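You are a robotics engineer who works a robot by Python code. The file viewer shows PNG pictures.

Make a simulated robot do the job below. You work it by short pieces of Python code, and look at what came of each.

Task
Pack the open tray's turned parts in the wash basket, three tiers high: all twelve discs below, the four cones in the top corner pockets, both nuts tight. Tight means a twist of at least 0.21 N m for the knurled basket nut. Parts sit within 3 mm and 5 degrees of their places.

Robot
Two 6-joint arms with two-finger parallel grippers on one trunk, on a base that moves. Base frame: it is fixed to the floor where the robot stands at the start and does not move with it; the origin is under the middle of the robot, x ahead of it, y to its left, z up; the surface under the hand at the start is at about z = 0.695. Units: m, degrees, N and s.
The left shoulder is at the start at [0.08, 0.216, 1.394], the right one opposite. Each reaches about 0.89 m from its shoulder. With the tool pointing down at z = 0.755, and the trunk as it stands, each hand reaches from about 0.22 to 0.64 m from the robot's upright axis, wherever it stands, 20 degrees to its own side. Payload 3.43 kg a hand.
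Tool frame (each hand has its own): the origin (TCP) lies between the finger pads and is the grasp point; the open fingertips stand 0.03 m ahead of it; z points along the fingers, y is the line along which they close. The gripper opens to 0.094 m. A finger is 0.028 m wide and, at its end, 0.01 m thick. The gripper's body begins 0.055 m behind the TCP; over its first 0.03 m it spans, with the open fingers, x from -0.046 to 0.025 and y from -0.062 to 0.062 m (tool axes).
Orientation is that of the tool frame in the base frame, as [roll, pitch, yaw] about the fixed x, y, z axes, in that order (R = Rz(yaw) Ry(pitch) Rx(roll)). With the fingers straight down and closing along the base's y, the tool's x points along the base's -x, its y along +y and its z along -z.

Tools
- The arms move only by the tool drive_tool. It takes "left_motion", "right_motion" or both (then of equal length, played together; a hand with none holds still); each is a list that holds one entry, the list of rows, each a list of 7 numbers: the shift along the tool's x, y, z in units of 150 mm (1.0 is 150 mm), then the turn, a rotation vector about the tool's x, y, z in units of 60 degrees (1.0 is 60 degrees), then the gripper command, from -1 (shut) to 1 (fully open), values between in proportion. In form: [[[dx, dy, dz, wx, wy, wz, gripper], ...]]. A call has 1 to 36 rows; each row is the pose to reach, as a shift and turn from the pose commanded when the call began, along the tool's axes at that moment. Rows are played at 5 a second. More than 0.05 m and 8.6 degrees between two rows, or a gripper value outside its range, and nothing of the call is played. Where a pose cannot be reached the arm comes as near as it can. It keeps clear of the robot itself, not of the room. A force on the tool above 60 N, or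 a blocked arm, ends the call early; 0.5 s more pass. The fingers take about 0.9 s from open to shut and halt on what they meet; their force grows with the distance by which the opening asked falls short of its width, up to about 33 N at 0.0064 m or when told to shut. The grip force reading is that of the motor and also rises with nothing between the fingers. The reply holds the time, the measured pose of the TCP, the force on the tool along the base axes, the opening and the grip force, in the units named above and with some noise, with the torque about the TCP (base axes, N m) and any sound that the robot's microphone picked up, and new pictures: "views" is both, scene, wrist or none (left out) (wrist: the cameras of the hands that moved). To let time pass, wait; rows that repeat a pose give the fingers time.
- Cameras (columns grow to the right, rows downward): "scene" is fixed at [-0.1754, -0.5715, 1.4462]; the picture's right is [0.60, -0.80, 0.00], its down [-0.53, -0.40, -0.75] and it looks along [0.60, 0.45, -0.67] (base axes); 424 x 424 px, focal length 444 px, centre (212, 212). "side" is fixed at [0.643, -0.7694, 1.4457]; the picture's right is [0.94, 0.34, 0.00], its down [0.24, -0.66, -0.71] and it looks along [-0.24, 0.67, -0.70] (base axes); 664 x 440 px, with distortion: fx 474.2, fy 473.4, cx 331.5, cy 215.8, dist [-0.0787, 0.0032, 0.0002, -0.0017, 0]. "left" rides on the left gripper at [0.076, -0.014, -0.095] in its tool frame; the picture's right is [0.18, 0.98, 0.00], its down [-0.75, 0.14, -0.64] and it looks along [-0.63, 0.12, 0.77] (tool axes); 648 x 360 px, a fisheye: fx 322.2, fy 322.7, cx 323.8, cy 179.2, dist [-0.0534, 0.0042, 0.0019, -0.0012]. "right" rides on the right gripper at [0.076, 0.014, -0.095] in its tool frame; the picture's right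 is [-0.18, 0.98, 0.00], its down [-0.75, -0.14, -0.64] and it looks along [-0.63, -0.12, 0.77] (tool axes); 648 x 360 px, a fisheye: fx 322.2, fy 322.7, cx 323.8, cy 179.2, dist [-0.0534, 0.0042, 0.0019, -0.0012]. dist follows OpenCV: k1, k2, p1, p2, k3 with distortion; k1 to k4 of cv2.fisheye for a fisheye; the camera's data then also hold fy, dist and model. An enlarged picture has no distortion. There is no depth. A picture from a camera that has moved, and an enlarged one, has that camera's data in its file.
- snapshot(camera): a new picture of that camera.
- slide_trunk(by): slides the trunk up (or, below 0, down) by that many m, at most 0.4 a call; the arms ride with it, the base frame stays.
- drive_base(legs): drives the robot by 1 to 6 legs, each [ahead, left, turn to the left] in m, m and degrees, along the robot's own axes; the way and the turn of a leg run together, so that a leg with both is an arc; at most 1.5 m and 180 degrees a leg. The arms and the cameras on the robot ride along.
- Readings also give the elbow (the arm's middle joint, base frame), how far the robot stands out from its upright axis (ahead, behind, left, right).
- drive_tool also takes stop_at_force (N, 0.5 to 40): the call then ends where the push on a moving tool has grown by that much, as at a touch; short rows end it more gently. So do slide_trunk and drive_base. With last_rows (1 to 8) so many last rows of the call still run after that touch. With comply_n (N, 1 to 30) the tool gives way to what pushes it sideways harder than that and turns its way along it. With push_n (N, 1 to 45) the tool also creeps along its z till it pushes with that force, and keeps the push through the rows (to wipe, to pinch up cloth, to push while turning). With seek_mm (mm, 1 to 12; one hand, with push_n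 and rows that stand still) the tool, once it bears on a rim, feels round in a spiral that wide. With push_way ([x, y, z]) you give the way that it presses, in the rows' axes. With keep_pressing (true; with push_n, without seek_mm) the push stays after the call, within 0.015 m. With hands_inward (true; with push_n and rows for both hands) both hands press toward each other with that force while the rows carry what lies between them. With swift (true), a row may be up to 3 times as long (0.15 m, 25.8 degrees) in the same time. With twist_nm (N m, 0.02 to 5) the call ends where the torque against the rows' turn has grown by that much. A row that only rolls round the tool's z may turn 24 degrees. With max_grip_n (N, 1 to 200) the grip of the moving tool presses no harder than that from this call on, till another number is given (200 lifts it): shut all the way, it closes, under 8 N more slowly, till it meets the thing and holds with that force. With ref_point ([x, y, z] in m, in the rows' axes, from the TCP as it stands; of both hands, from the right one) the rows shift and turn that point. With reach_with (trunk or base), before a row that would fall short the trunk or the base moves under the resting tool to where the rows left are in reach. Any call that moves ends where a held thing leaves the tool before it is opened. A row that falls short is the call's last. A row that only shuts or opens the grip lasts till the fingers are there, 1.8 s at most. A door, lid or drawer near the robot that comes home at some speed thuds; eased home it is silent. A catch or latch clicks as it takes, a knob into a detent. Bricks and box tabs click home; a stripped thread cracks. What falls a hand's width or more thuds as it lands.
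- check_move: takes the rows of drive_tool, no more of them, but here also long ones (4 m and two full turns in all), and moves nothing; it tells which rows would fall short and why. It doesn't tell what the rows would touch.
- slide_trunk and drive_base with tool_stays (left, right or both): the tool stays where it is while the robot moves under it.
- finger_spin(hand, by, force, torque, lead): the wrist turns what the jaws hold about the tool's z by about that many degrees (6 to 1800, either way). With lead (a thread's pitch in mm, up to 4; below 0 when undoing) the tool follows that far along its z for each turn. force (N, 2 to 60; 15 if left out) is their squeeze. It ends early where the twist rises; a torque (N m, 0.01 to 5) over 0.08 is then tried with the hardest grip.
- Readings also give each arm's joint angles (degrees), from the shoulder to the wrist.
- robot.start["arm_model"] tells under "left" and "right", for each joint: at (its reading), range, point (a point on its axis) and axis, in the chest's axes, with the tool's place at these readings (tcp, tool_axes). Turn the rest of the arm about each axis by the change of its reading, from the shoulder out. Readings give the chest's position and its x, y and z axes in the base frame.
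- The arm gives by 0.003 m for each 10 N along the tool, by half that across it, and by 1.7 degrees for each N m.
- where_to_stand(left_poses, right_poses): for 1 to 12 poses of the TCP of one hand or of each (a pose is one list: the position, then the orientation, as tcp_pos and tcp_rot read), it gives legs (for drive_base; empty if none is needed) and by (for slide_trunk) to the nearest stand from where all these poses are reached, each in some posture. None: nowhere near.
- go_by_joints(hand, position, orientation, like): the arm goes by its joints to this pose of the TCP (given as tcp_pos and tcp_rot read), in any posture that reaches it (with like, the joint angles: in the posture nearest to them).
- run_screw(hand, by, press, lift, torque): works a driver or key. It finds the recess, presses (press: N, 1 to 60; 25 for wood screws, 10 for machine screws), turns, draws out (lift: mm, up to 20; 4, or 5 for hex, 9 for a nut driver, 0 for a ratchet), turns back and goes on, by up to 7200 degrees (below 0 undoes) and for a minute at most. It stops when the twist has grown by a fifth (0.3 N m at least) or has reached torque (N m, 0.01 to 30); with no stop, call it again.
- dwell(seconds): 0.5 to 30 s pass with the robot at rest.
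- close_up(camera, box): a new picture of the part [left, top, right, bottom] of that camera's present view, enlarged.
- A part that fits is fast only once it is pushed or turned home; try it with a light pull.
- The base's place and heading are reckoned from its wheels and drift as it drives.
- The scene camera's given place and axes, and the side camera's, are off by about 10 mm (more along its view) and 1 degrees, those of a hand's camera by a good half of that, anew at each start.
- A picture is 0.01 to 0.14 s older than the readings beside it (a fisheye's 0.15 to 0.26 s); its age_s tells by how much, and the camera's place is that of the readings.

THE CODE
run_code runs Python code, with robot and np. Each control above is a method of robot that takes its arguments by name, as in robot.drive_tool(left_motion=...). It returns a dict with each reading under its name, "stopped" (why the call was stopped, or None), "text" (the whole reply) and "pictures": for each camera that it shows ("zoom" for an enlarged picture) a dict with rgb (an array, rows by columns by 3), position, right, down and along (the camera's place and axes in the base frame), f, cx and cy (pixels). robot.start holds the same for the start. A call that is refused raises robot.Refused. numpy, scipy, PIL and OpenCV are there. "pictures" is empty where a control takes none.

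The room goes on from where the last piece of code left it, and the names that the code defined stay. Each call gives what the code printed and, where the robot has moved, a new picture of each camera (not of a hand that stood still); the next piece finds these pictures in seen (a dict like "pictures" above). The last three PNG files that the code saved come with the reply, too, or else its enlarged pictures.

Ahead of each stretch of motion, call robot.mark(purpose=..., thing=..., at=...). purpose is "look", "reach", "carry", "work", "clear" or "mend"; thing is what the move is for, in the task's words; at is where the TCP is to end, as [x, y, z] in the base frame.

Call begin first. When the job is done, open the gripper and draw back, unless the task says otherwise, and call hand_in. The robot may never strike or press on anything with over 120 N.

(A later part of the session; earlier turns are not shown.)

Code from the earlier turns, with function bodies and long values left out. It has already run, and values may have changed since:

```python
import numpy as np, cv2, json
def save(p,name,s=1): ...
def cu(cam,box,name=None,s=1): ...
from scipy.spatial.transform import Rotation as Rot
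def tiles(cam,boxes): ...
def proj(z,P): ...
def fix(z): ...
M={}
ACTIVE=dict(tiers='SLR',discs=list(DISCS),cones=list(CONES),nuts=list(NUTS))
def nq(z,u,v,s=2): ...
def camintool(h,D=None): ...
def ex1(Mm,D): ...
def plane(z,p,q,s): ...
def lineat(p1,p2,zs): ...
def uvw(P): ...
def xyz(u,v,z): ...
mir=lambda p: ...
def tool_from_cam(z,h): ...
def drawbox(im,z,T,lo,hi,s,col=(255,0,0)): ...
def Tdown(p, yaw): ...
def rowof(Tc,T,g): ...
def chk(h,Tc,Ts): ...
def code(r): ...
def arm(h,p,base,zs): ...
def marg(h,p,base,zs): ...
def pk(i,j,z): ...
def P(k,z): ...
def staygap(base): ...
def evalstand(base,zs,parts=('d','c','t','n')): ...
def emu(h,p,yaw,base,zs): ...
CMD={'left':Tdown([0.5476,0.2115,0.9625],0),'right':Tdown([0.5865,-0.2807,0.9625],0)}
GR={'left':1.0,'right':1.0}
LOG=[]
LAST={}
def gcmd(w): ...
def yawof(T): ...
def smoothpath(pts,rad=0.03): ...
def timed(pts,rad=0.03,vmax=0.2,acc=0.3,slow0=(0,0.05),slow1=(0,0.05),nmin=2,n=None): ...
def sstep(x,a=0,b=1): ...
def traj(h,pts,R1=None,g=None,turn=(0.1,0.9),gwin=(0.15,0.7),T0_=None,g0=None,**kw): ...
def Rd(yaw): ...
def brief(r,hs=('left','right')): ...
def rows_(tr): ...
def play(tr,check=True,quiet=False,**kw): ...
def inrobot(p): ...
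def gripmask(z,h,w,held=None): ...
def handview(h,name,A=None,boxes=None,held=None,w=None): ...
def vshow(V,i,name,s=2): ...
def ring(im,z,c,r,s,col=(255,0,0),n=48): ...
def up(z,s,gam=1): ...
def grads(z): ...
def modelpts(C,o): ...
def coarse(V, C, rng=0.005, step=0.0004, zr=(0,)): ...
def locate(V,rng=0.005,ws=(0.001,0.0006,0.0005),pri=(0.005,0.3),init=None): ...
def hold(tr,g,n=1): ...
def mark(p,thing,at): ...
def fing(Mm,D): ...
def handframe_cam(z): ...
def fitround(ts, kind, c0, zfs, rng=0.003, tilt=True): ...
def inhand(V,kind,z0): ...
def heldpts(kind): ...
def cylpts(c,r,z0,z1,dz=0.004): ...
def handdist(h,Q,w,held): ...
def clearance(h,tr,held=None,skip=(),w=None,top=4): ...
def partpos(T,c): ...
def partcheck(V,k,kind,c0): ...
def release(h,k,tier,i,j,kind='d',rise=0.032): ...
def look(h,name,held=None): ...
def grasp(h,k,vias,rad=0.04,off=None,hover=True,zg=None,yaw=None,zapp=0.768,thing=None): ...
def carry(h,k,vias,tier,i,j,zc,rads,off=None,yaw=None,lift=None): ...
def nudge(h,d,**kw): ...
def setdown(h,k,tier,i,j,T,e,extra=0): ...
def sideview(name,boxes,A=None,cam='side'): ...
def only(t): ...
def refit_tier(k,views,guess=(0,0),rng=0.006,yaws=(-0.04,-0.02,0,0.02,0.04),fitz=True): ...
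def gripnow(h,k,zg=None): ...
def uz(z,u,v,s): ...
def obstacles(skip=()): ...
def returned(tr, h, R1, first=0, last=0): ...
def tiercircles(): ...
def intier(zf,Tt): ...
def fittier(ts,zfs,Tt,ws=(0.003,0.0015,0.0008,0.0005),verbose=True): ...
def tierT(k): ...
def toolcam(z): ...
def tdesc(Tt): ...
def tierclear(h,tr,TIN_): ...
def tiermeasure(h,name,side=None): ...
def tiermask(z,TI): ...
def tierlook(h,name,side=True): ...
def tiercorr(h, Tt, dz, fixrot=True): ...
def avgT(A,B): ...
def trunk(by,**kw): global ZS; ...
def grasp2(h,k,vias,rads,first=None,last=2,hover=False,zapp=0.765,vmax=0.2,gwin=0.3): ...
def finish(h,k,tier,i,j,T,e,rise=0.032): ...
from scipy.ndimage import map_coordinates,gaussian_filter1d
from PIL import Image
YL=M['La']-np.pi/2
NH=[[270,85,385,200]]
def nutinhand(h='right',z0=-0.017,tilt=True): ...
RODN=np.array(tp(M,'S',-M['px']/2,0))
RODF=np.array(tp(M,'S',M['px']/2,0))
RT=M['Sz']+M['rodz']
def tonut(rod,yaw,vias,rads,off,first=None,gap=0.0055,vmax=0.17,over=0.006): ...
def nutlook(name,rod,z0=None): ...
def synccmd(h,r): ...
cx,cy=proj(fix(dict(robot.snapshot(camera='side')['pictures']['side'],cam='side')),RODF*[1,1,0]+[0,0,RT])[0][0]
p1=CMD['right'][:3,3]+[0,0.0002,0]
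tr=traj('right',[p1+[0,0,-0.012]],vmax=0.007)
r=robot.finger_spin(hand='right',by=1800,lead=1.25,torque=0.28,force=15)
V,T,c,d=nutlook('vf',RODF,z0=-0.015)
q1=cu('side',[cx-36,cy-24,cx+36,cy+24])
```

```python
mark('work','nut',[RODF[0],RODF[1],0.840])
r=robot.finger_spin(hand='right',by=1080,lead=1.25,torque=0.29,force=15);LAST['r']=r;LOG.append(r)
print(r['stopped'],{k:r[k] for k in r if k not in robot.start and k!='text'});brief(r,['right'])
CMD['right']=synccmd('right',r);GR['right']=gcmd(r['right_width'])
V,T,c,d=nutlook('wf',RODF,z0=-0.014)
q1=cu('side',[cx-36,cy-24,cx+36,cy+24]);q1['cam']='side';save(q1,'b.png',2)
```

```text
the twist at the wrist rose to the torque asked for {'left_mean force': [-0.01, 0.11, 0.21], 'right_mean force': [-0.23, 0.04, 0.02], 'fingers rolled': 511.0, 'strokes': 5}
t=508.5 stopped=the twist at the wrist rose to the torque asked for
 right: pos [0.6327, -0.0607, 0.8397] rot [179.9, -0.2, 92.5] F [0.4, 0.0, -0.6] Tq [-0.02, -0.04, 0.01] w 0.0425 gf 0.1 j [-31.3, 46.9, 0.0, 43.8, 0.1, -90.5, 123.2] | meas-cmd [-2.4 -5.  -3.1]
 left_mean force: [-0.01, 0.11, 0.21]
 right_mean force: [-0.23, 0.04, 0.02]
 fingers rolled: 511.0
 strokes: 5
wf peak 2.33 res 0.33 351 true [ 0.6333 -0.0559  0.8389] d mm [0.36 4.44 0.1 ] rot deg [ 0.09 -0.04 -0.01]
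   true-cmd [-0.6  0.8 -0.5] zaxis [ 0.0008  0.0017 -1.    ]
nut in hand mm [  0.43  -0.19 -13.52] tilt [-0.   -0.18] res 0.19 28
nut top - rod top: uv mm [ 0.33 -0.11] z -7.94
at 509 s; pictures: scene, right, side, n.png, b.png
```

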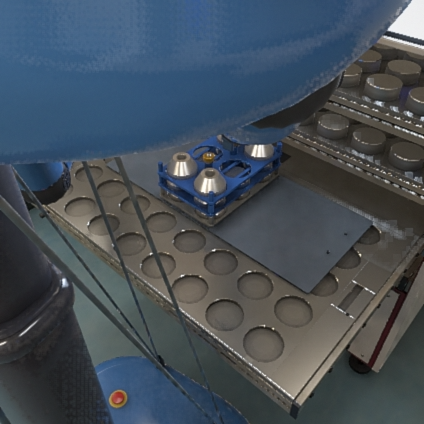

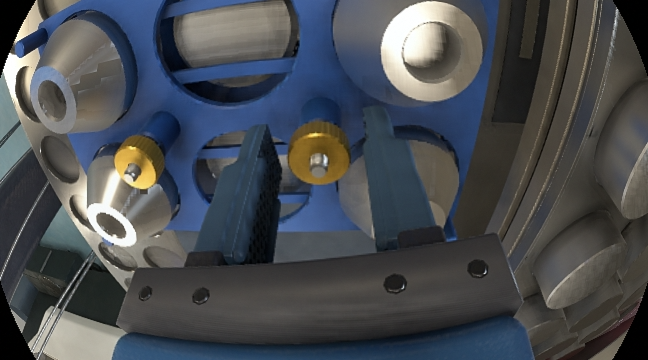

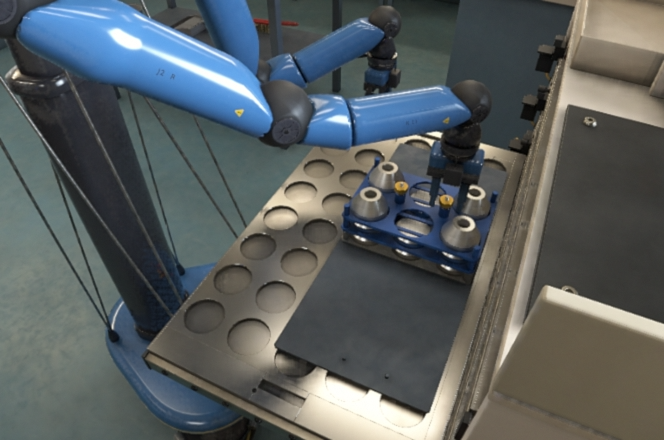

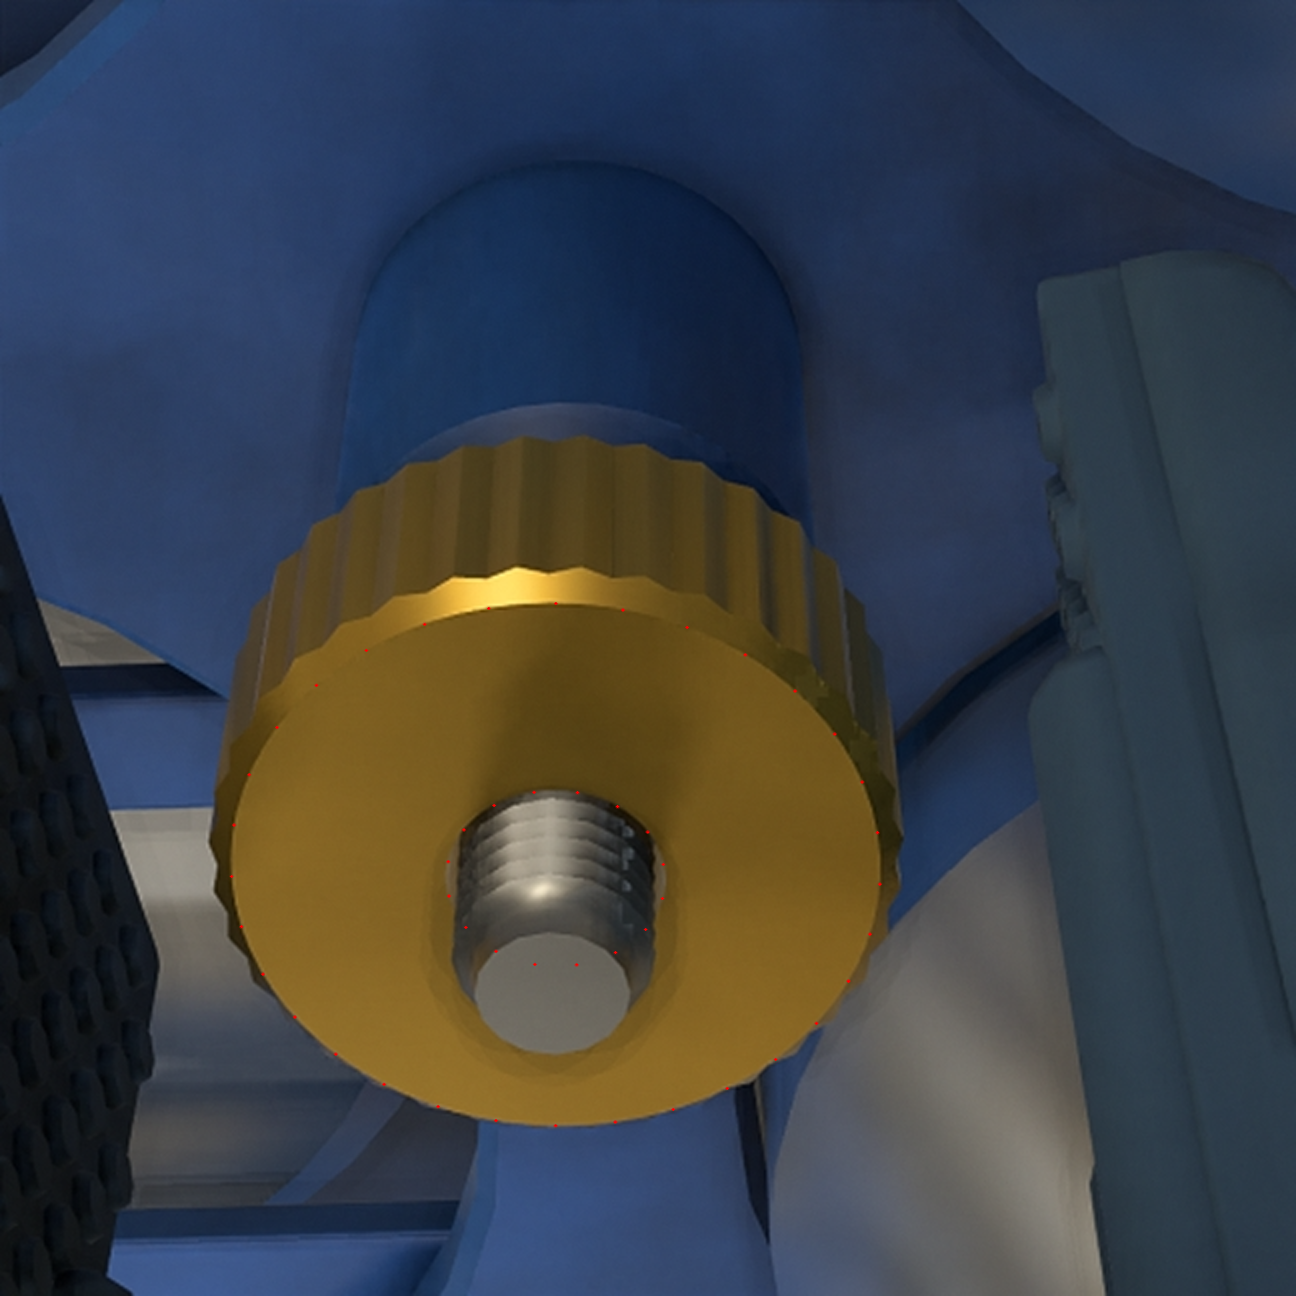

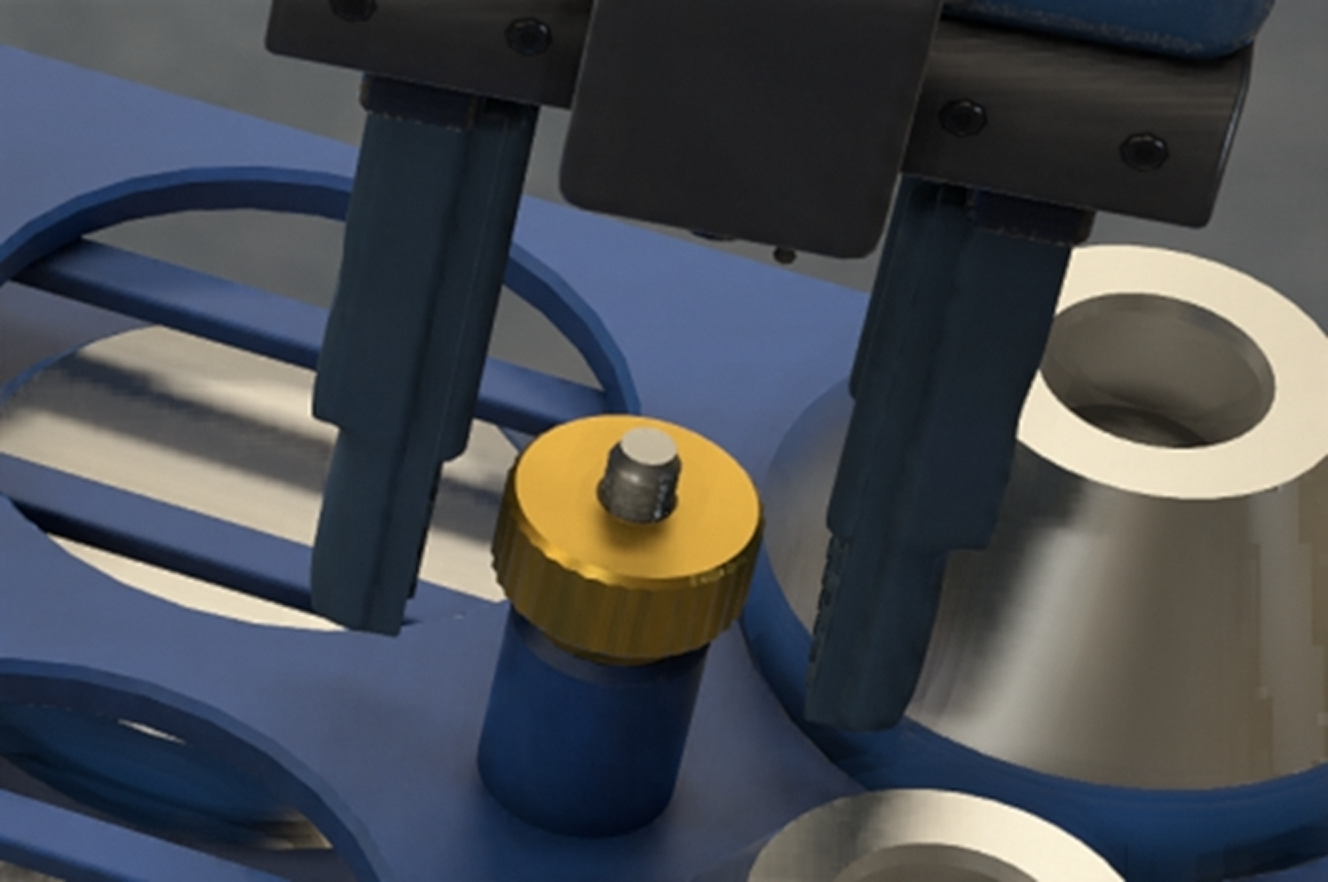

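```python
s=robot.snapshot(camera='right');print([k for k in s if k!='pictures'])
tz=[x['right_ft_torque'][2] for x in LOG if 'right_ft_torque' in x and abs(x['right_force'][0])<1.2 and abs(x['right_force'][1])<1.2]
print(len(tz),np.mean(tz),np.std(tz),np.mean(tz[-25:]),np.std(tz[-25:]))
```

```text
['stopped', 'text', 'taken']
102 -0.000980392156862745 0.02079356065112696 0.0015999999999999999 0.02072293415518179
at 509 s; pictures: none, as the robot has not moved
```

```python
mark('work','nut',[RODF[0],RODF[1],0.839])
rows=[[0,0,0,0,0,0,-1]]*2+[[0,0,0,0,0,a/60,-1] for a in (1.5,3,4.5,6,7.5,9,10.5,12)]+[[0,0,0,0,0,12/60,-1]]*2
r=robot.drive_tool(right_motion=[rows],twist_nm=0.6,max_grip_n=200);LAST['r']=r;LOG.append(r);brief(r,['right'])
tq=[r['right_ft_torque'][2]]
for i in range(3):
    r=robot.dwell(seconds=0.5);tq.append(r['right_ft_torque'][2])
LAST['r']=r;print(tq,np.mean(tq),r['right_mean force'],r['right_grip_force'])
q1b=cu('side',[cx-36,cy-24,cx+36,cy+24]);save(q1b,'b.png',2)
c,tl=nutinhand(z0=-0.0135)
```

```text
t=512.3 stopped=None
 right: pos [0.6324, -0.0611, 0.84] rot [179.9, -0.4, 81.2] F [2.1, 1.5, 0.6] Tq [0.0, 0.0, 0.29] w 0.0265 gf 33.1 j [-31.3, 46.4, 0.0, 44.9, 0.1, -90.8, 134.7] | meas-cmd [-1.5 -4.4  0.6]
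 left_mean force: [-0.17, -0.1, 0.45]
 right_mean force: [2.44, 1.36, 0.12]
 right joints allow a turn about the tool's z of: [30.0, -300.0]
[0.29, 0.21, 0.13, 0.12] 0.1875 [2.39, 1.94, -0.12] 33.0
nut in hand mm [  0.15   0.11 -13.96] tilt [-0.2  -0.37] res 0.25 21
at 514 s; pictures: scene, right, side, b.png, n.png
```

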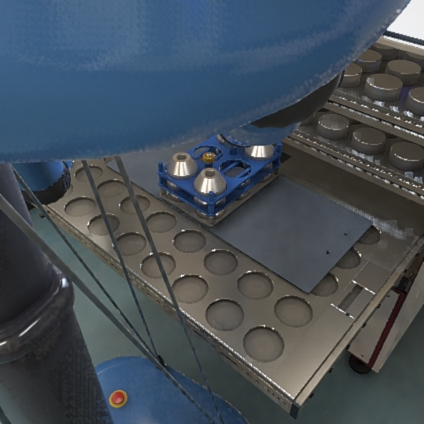

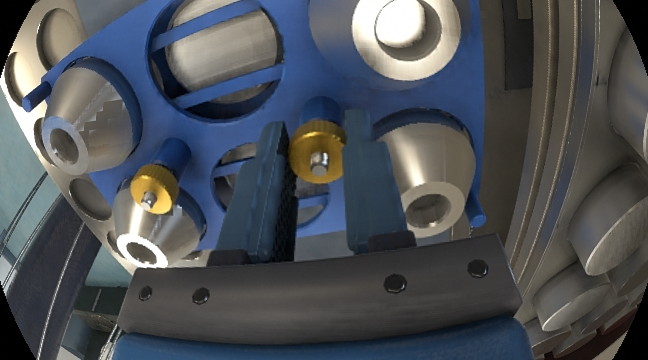

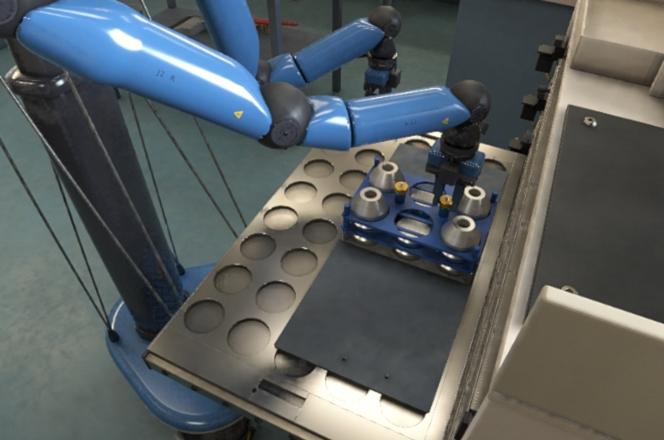

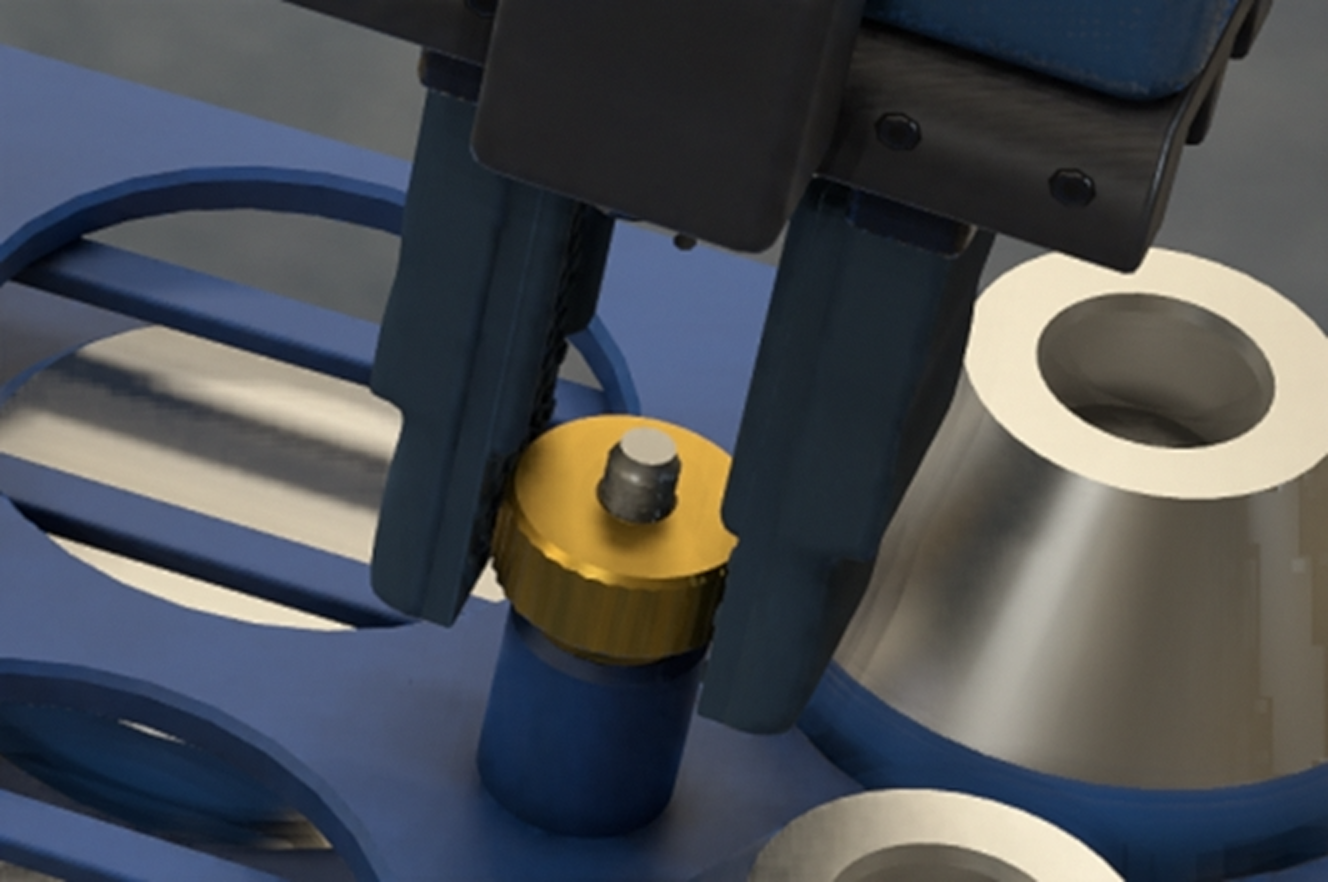

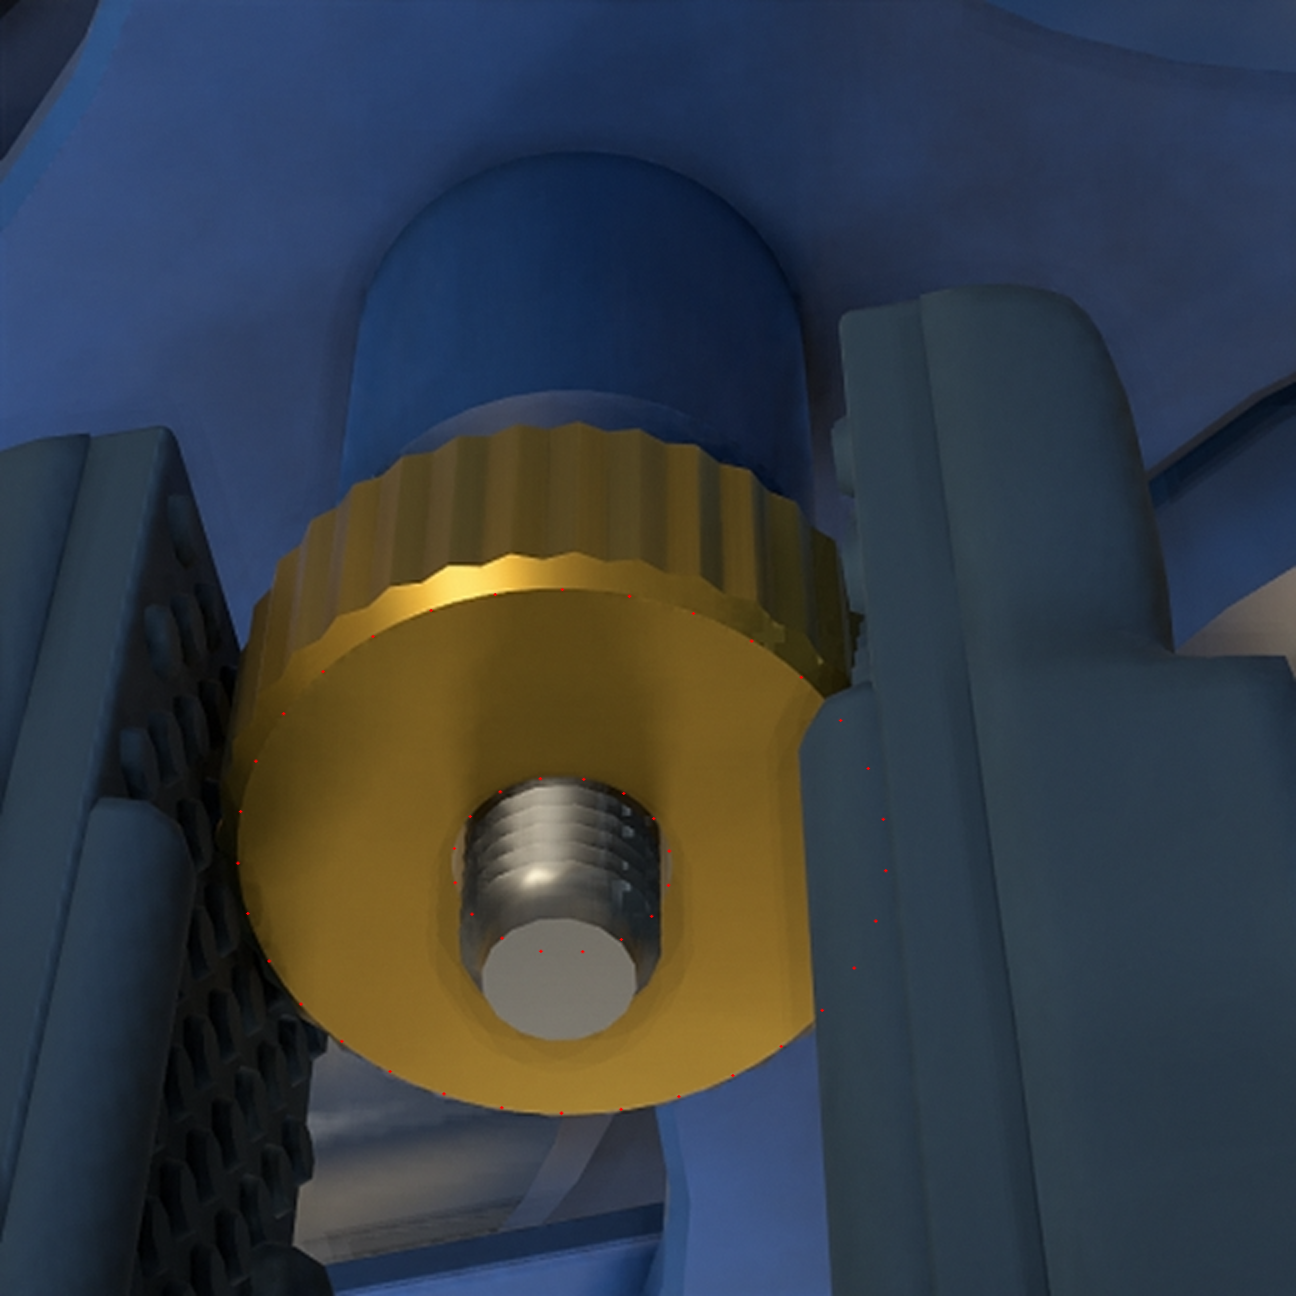

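```python
V,T=look('right','xf','n')
Rm=Rot.from_euler('xyz',r['right_tcp_rot'],degrees=True).as_matrix()
CMD['right']=np.eye(4);CMD['right'][:3,:3]=Rot.from_euler('z',-0.4,degrees=True).as_matrix()@Rm;CMD['right'][:3,3]=T[:3,3];GR['right']=-1
M['nfx'],M['nfy'],M['nfz']=RODF[0],RODF[1],RT-0.0079;ACTIVE['nuts']=['nn','nf']
g=gcmd(0.040);p0=CMD['right'][:3,3].copy();pn=RODN+[0.0003,0,0]
tr=[(CMD['right'].copy(),g)]+traj('right',[[p0[0],p0[1],0.876],[pn[0],pn[1],0.876],[pn[0],pn[1],0.862]],Rd(YL),g0=g,rad=[0.008,0.008],vmax=0.09,turn=(0.25,0.8))
GR['right']=g
assert clearance('right',tr,top=6)>0.003
tr=hold(tr,g,3);ck=robot.check_move(**rows_({'right':tr}))['text'];assert 'every row' in ck,ck
mark('reach','nut',[pn[0],pn[1],0.8395])
r=play({'right':tr})
ACTIVE['nuts']=['nf']
V,T=look('right','yn');print((T[:3,3]-pn)*1000)
```

```text
xf peak 2.41 res 0.29 337 true [ 0.633  -0.0563  0.8392] d mm [-0.23  5.04 -0.33] rot deg [0.13 0.03 0.  ]
   true-cmd [-0.9  0.4 -0.2] zaxis [ 0.0033  0.0058 -1.    ]
rows 11 clear: nf 5.9@1, c12 6.0@0, nn 8.8@10, c11 8.8@0, Lhub1 8.9@0, rod-1 12.5@8
t=517.0 stopped=None
 right: pos [0.5387, -0.0496, 0.8629] rot [180.0, -0.1, 84.5] F [0.1, 0.2, 0.0] Tq [-0.01, 0.0, -0.01] w 0.0403 gf 0.1 j [-38.0, 32.6, 0.0, 74.1, 0.1, -106.6, 138.1] | meas-cmd [-0.  -3.   0.9]
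 left_mean force: [0.17, -0.06, -0.23]
 right_mean force: [-0.08, 0.16, -0.04]
 right joints allow a turn about the tool's z of: [30.0, -310.0]
yn peak 1.84 res 0.37 698 true [ 0.539  -0.0463  0.8625] d mm [ 0.89  4.42 -0.61] rot deg [-0.14  0.06 -0.18]
   true-cmd [0.3 0.3 0.5] zaxis [-0.002  -0.0033 -1.    ]
[  0.3021   0.299  150.0125]
at 517 s; pictures: scene, right, side, 1357_zoom.png, 1358_zoom.png, 1359_zoom.png
```

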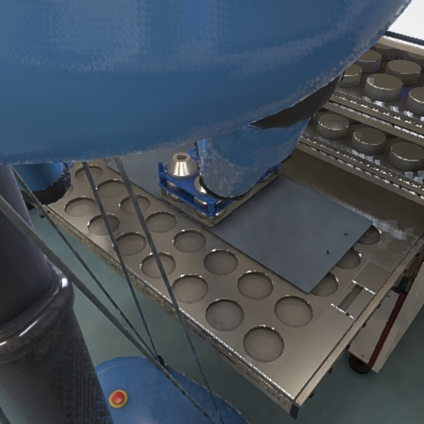

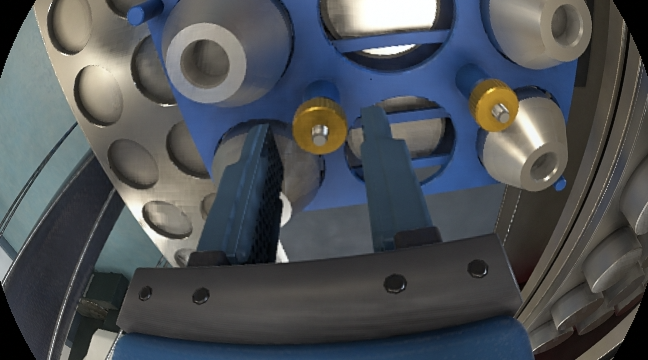

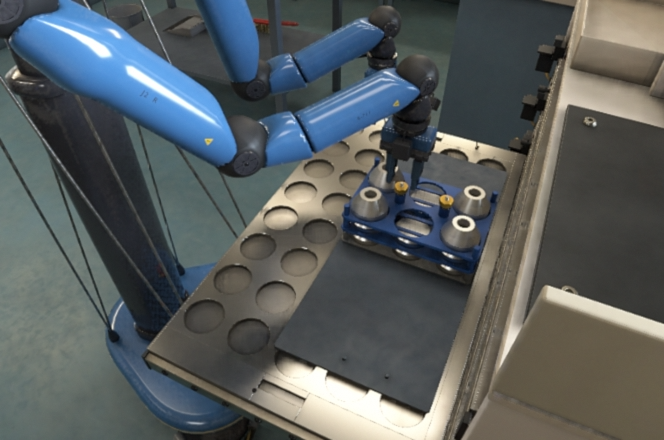

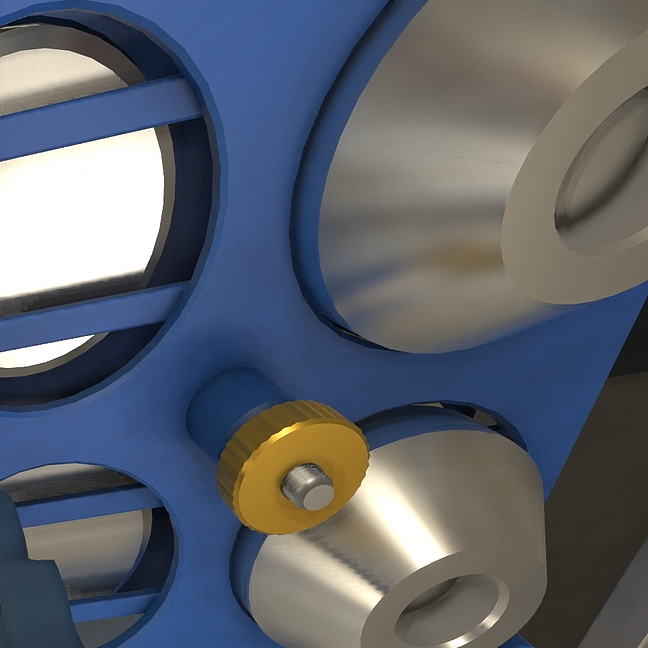

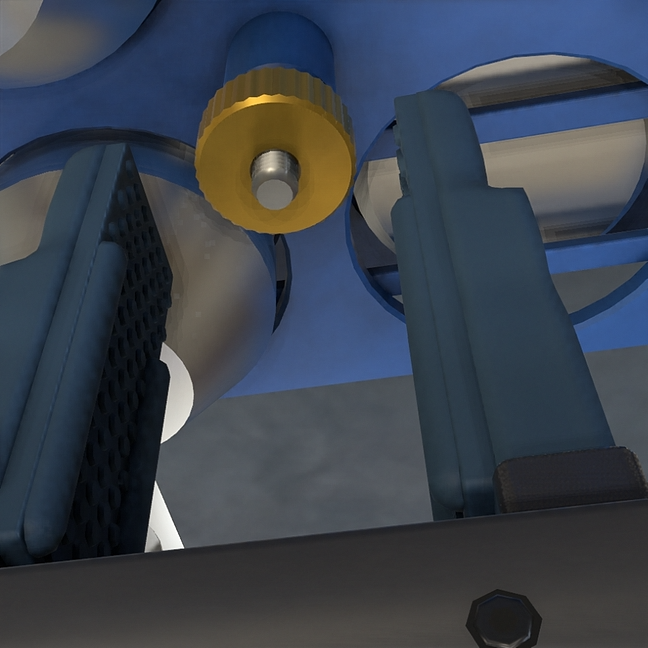

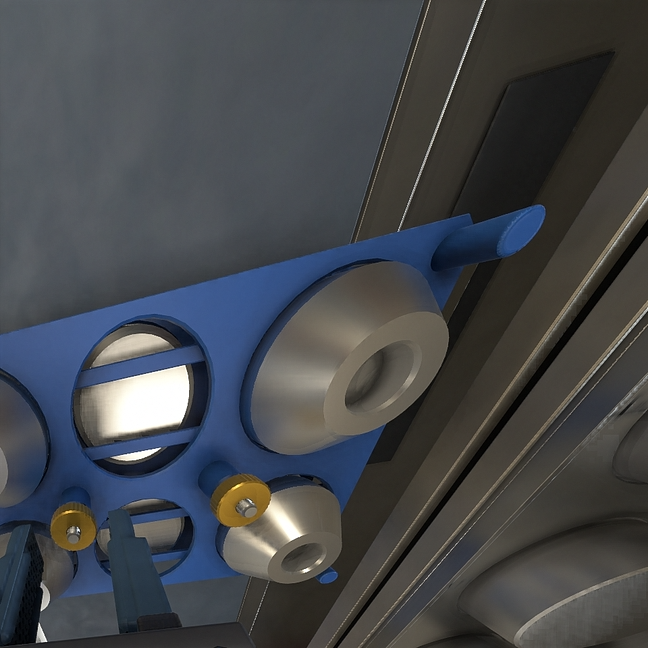

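```python
cxn,cyn=proj(fix(dict(robot.snapshot(camera='side')['pictures']['side'],cam='side')),RODN*[1,1,0]+[0,0,RT-0.012])[0][0]
box=[cxn-18,cyn-12,cxn+18,cyn+12];qa=cu('side',box)
p=CMD['right'][:3,3]+[-0.0002,-0.0002,-0.0232]
tr=traj('right',[p],vmax=0.04,slow1=(0.006,0.025));assert clearance('right',tr)>0.003
r=play({'right':hold(hold(tr,g,1),-1,2)})
c,tl=nutinhand(z0=-0.014);za=tiles('right',NH)[0]
mark('work','nut',[pn[0],pn[1],0.8395])
rows=[[0,0,0,0,0,a/60,-1] for a in np.linspace(1.7,17,10)]+[[0,0,0,0,0,17/60,-1]]
r=robot.drive_tool(right_motion=[rows],twist_nm=0.6);LAST['r']=r;LOG.append(r);brief(r,['right'])
CMD['right'][:3,:3]=CMD['right'][:3,:3]@Rot.from_euler('z',17,degrees=True).as_matrix()
qb=cu('side',box);zb=tiles('right',NH)[0]
Image.fromarray(np.vstack([qa['rgb'],qb['rgb']])).save('b.png');Image.fromarray(np.hstack([za['rgb'],zb['rgb']])).save('c.png')
```

```text
rows 4 clear: c01 7.2@3, c02 7.7@3, Lhub-1 8.7@3, rod-1 15.7@0
t=519.0 stopped=None
 right: pos [0.5372, -0.0518, 0.8407] rot [180.0, 0.0, 84.5] F [0.4, 1.0, 0.3] Tq [-0.01, -0.06, 0.03] w 0.027 gf 32.9 j [-38.0, 31.8, 0.0, 71.2, 0.0, -103.0, 138.0] | meas-cmd [-1.3 -5.   1.9]
 left_mean force: [0.09, -0.05, 0.06]
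 right_mean force: [0.42, -0.03, 0.03]
 right joints allow a turn about the tool's z of: [30.0, -310.0]
nut in hand mm [ -0.72   0.05 -14.65] tilt [-0.01 -0.12] res 0.09 20
t=521.7 stopped=None
 right: pos [0.5385, -0.0505, 0.8401] rot [-180.0, 0.3, 67.5] F [-2.5, -1.6, 3.1] Tq [-0.02, -0.01, 0.03] w 0.0265 gf 32.9 j [-38.1, 32.2, 0.0, 70.5, -0.1, -102.9, 155.0] | meas-cmd [-0.  -3.7  1.3]
 right joints allow a turn about the tool's z of: [10.0, -320.0]
at 522 s; pictures: scene, right, side, n.png, b.png, c.png
```

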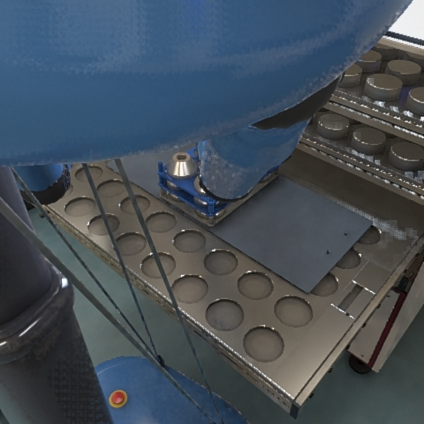

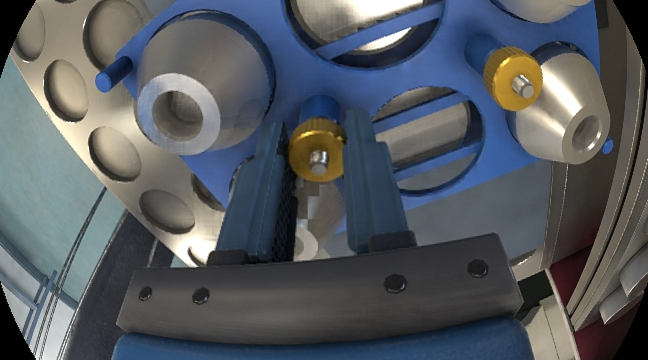

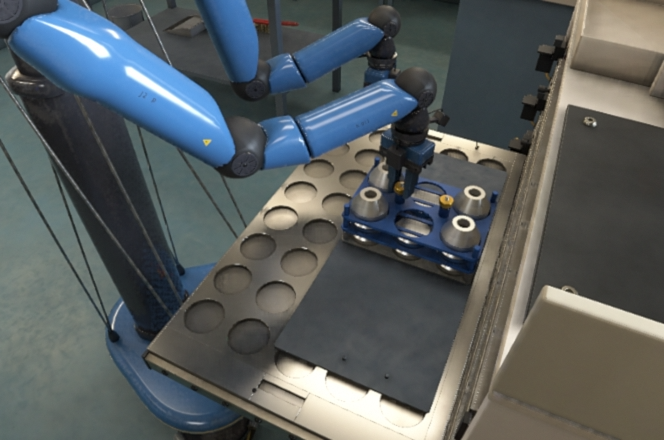

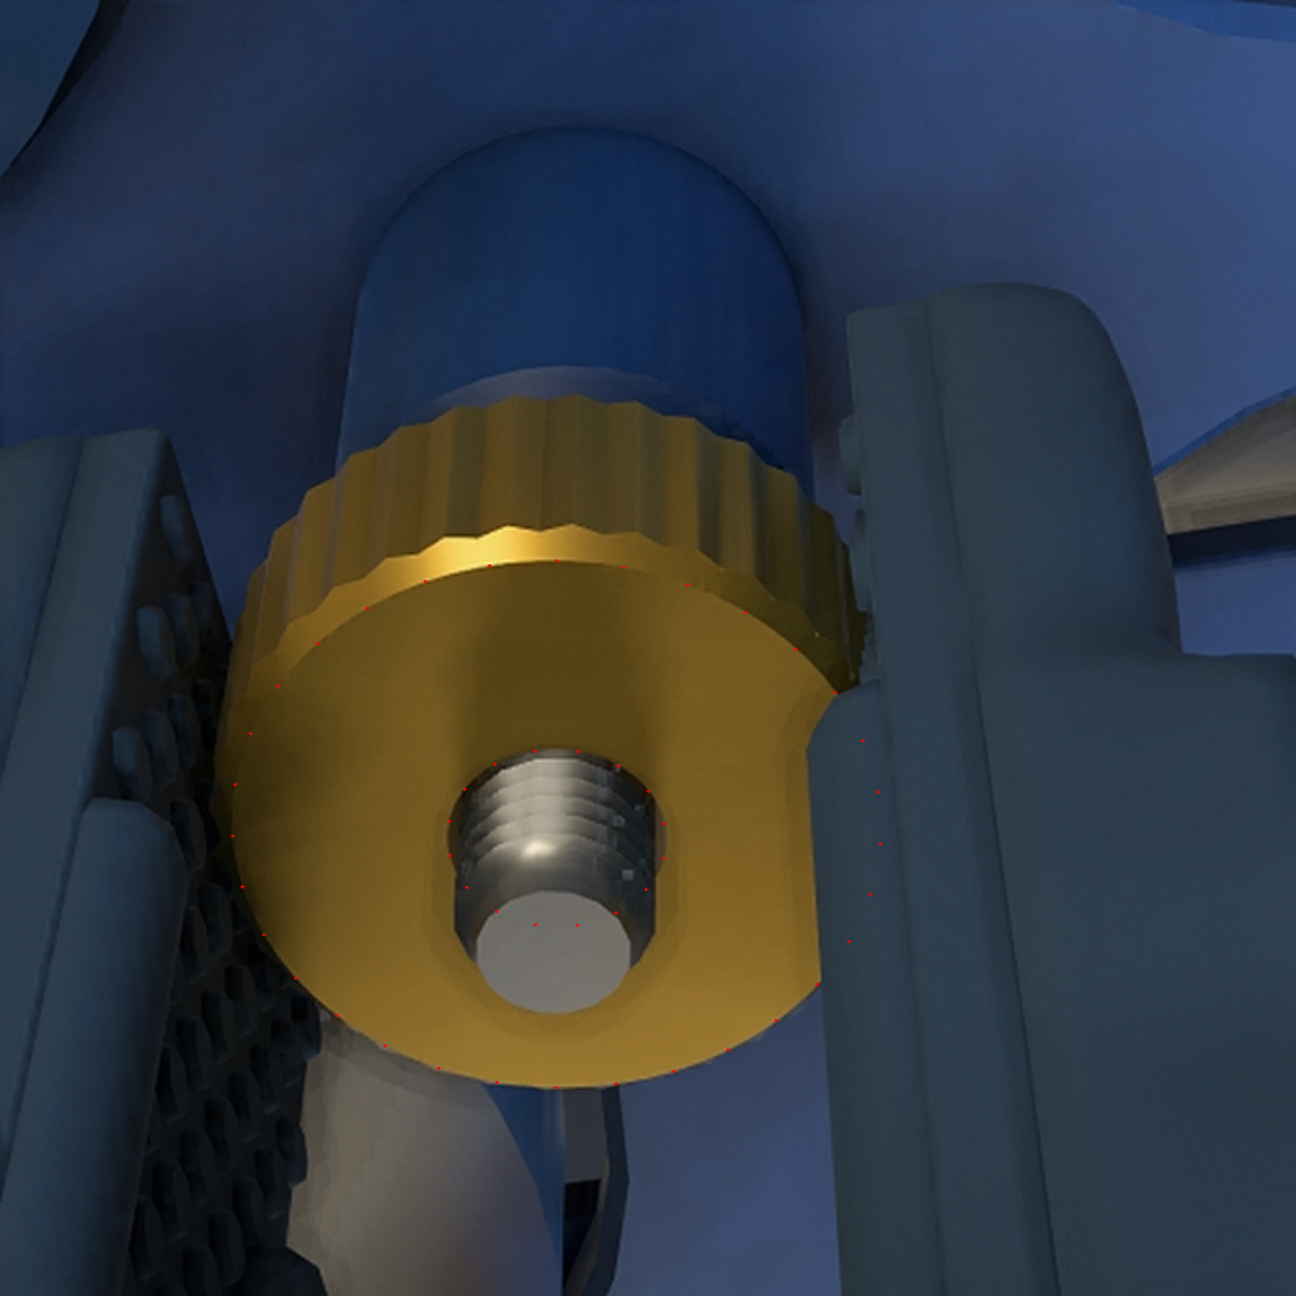

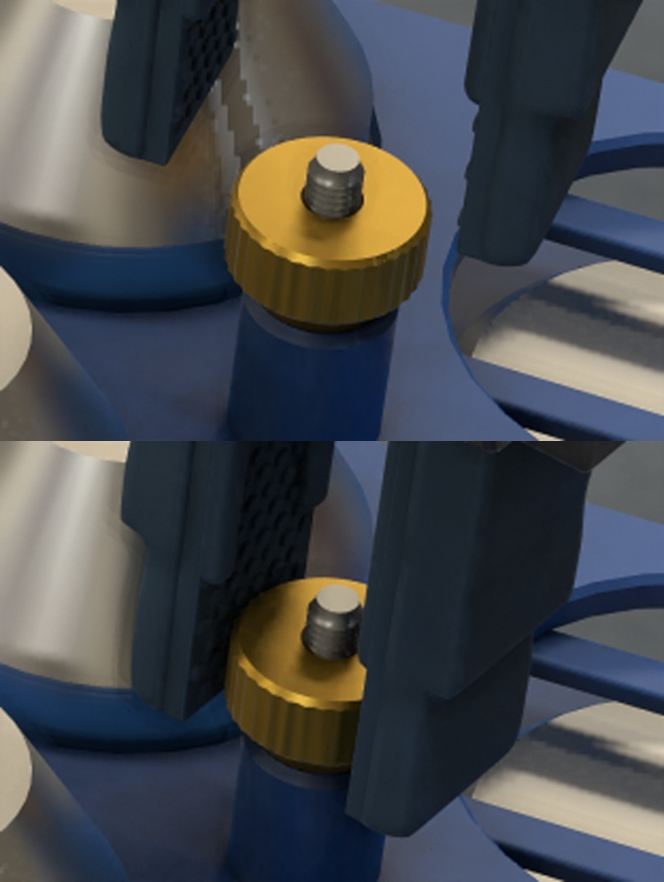

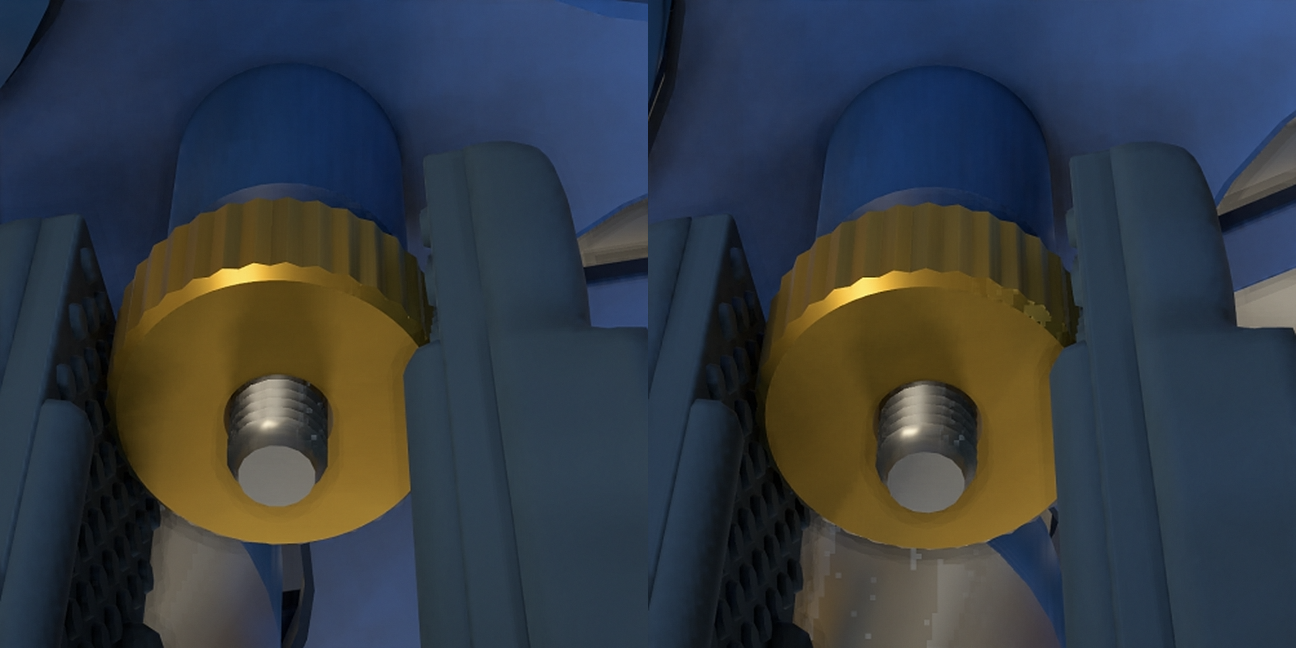

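```python
def unroll(zf,z,c,angs,zs=(-0.003,-0.009),r=0.0137):
    g_=z['rgb'].astype(float).mean(2);out=[]
    for dz in np.linspace(zs[0],zs[1],40):
        Pp=np.c_[c[0]+r*np.cos(angs),c[1]+r*np.sin(angs),np.full(len(angs),c[2]+dz)]
        uv=proj(zf,Pp)[0];out.append(map_coordinates(g_,[uv[:,1],uv[:,0]],order=1))
    return np.array(out)
ims=[];prof=[]
for z in (za,zb):
    z=dict(z);z['mask']=gripmask(z,'right',0.030);zf=handframe_cam(z);c_,tl,m,n=fitround([z],'n',[0,0,-0.0145],[zf],tilt=False);print(c_*1000)
    angs=np.radians(np.arange(120,220,0.1));U=unroll(zf,z,c_,angs,zs=(0.0005,-0.0125));ims.append(np.repeat(U,3,0));prof.append(U[12:30].mean(0))
for z in (qa,qb):
    z['cam']='side';zf=fix(z);c_,tl,m,n=fitround([z],'n',[RODN[0],RODN[1],RT-0.0079],[zf],tilt=False);print(c_*1000)
    if z is qa: cs=c_
    angs=np.radians(np.arange(-160,-60,0.1));U=unroll(zf,z,cs,angs,zs=(0.0005,-0.0125));ims.append(np.repeat(U,3,0));prof.append(U[12:30].mean(0))
Image.fromarray(np.clip(np.vstack(ims)*2,0,255).astype(np.uint8)).save('u.png')
for P_,(a,b) in zip(prof,((200,800),(200,800),(150,750),(150,750))):
    x=(P_-gaussian_filter1d(P_,60))[a:b];t=np.arange(a,b)*0.1
    res_=[(abs(s),N,np.degrees(np.angle(s))/N) for N in (24,28,30,32,34,36,40) for s in [np.sum(x*np.hanning(len(x))*np.exp(1j*np.radians(t)*N))]]
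    print([(round(a_),N,round(ph,1)) for a_,N,ph in res_])
```

```text
[ -0.8274   0.0757 -14.492 ]
[ -0.2682   0.0625 -14.4794]
[538.2242 -44.4205 824.0663]
[538.2646 -44.5047 824.1667]
[(277, 24, np.float64(-3.7)), (244, 28, np.float64(5.6)), (272, 30, np.float64(-2.3)), (363, 32, np.float64(1.7)), (437, 34, np.float64(4.9)), (438, 36, np.float64(-2.5)), (213, 40, np.float64(2.5))]
[(131, 24, np.float64(-3.9)), (108, 28, np.float64(1.0)), (241, 30, np.float64(3.3)), (407, 32, np.float64(-5.4)), (536, 34, np.float64(-2.3)), (584, 36, np.float64(0.5)), (420, 40, np.float64(-3.9))]
[(238, 24, np.float64(0.4)), (284, 28, np.float64(-5.2)), (296, 30, np.float64(-1.1)), (337, 32, np.float64(2.5)), (378, 34, np.float64(-5.1)), (376, 36, np.float64(-2.0)), (212, 40, np.float64(3.3))]
[(232, 24, np.float64(-2.5)), (397, 28, np.float64(5.3)), (502, 30, np.float64(-3.5)), (597, 32, np.float64(-0.1)), (647, 34, np.float64(2.8)), (622, 36, np.float64(-4.7)), (378, 40, np.float64(0.7))]
at 522 s; pictures: u.png
```

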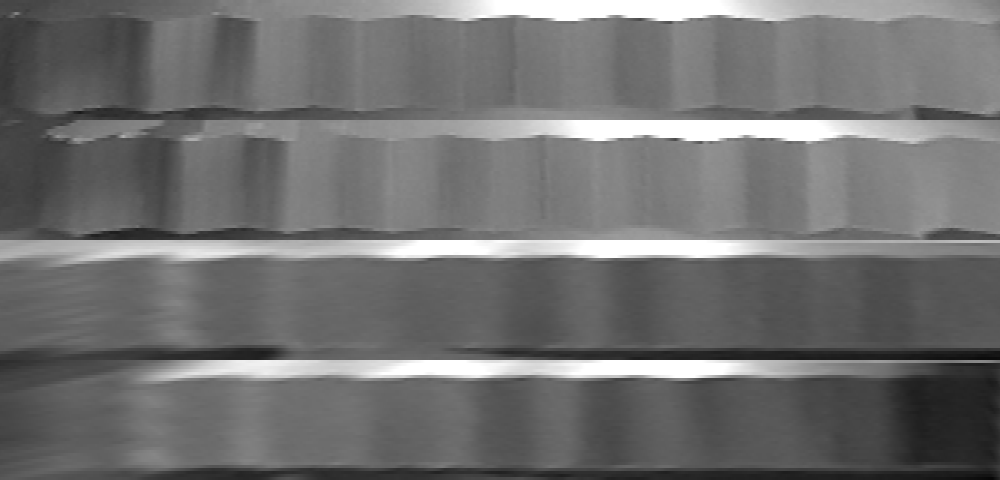

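```python
mark('work','nut',[pn[0],pn[1],0.8395])
rows=[[0,0,0,0,0,a/60,-1] for a in np.linspace(1,9,9)]
r=robot.drive_tool(right_motion=[rows],twist_nm=0.27);LAST['r']=r;LOG.append(r);brief(r,['right'])
qc=cu('side',box);zc=tiles('right',NH)[0]
ims=[]
for z in (za,zb,zc):
    z=dict(z);z['mask']=gripmask(z,'right',0.030);zf=handframe_cam(z);c_,tl,m,n=fitround([z],'n',[0,0,-0.0145],[zf],tilt=False)
    ims.append(np.repeat(unroll(zf,z,c_,np.radians(np.arange(120,220,0.1)),zs=(0.0005,-0.0125)),3,0))
for z in (qa,qb,qc):
    z['cam']='side';ims.append(np.repeat(unroll(fix(z),z,cs,np.radians(np.arange(-160,-60,0.1)),zs=(0.0005,-0.0125)),3,0))
Image.fromarray(np.clip(np.vstack(ims)*2,0,255).astype(np.uint8)).save('u.png')
```

```text
t=524.9 stopped=stopped in row 7 (right hand): the torque grew by the amount asked; the commanded pose is now the measured one
 right: pos [0.5384, -0.0506, 0.8401] rot [179.9, 0.2, 61.8] F [-0.7, -0.4, 1.0] Tq [0.01, 0.0, -0.01] w 0.0263 gf 32.4 j [-38.1, 32.0, 0.0, 70.8, -0.2, -103.0, 160.8] | meas-cmd [-0.1 -3.8  1.3]
 right joints allow a turn about the tool's z of: [10.0, -330.0]
 stopped in row 7 (right hand): the torque grew by the amount asked; the commanded pose is now the measured one
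at 525 s; pictures: scene, right, side, u.png
```

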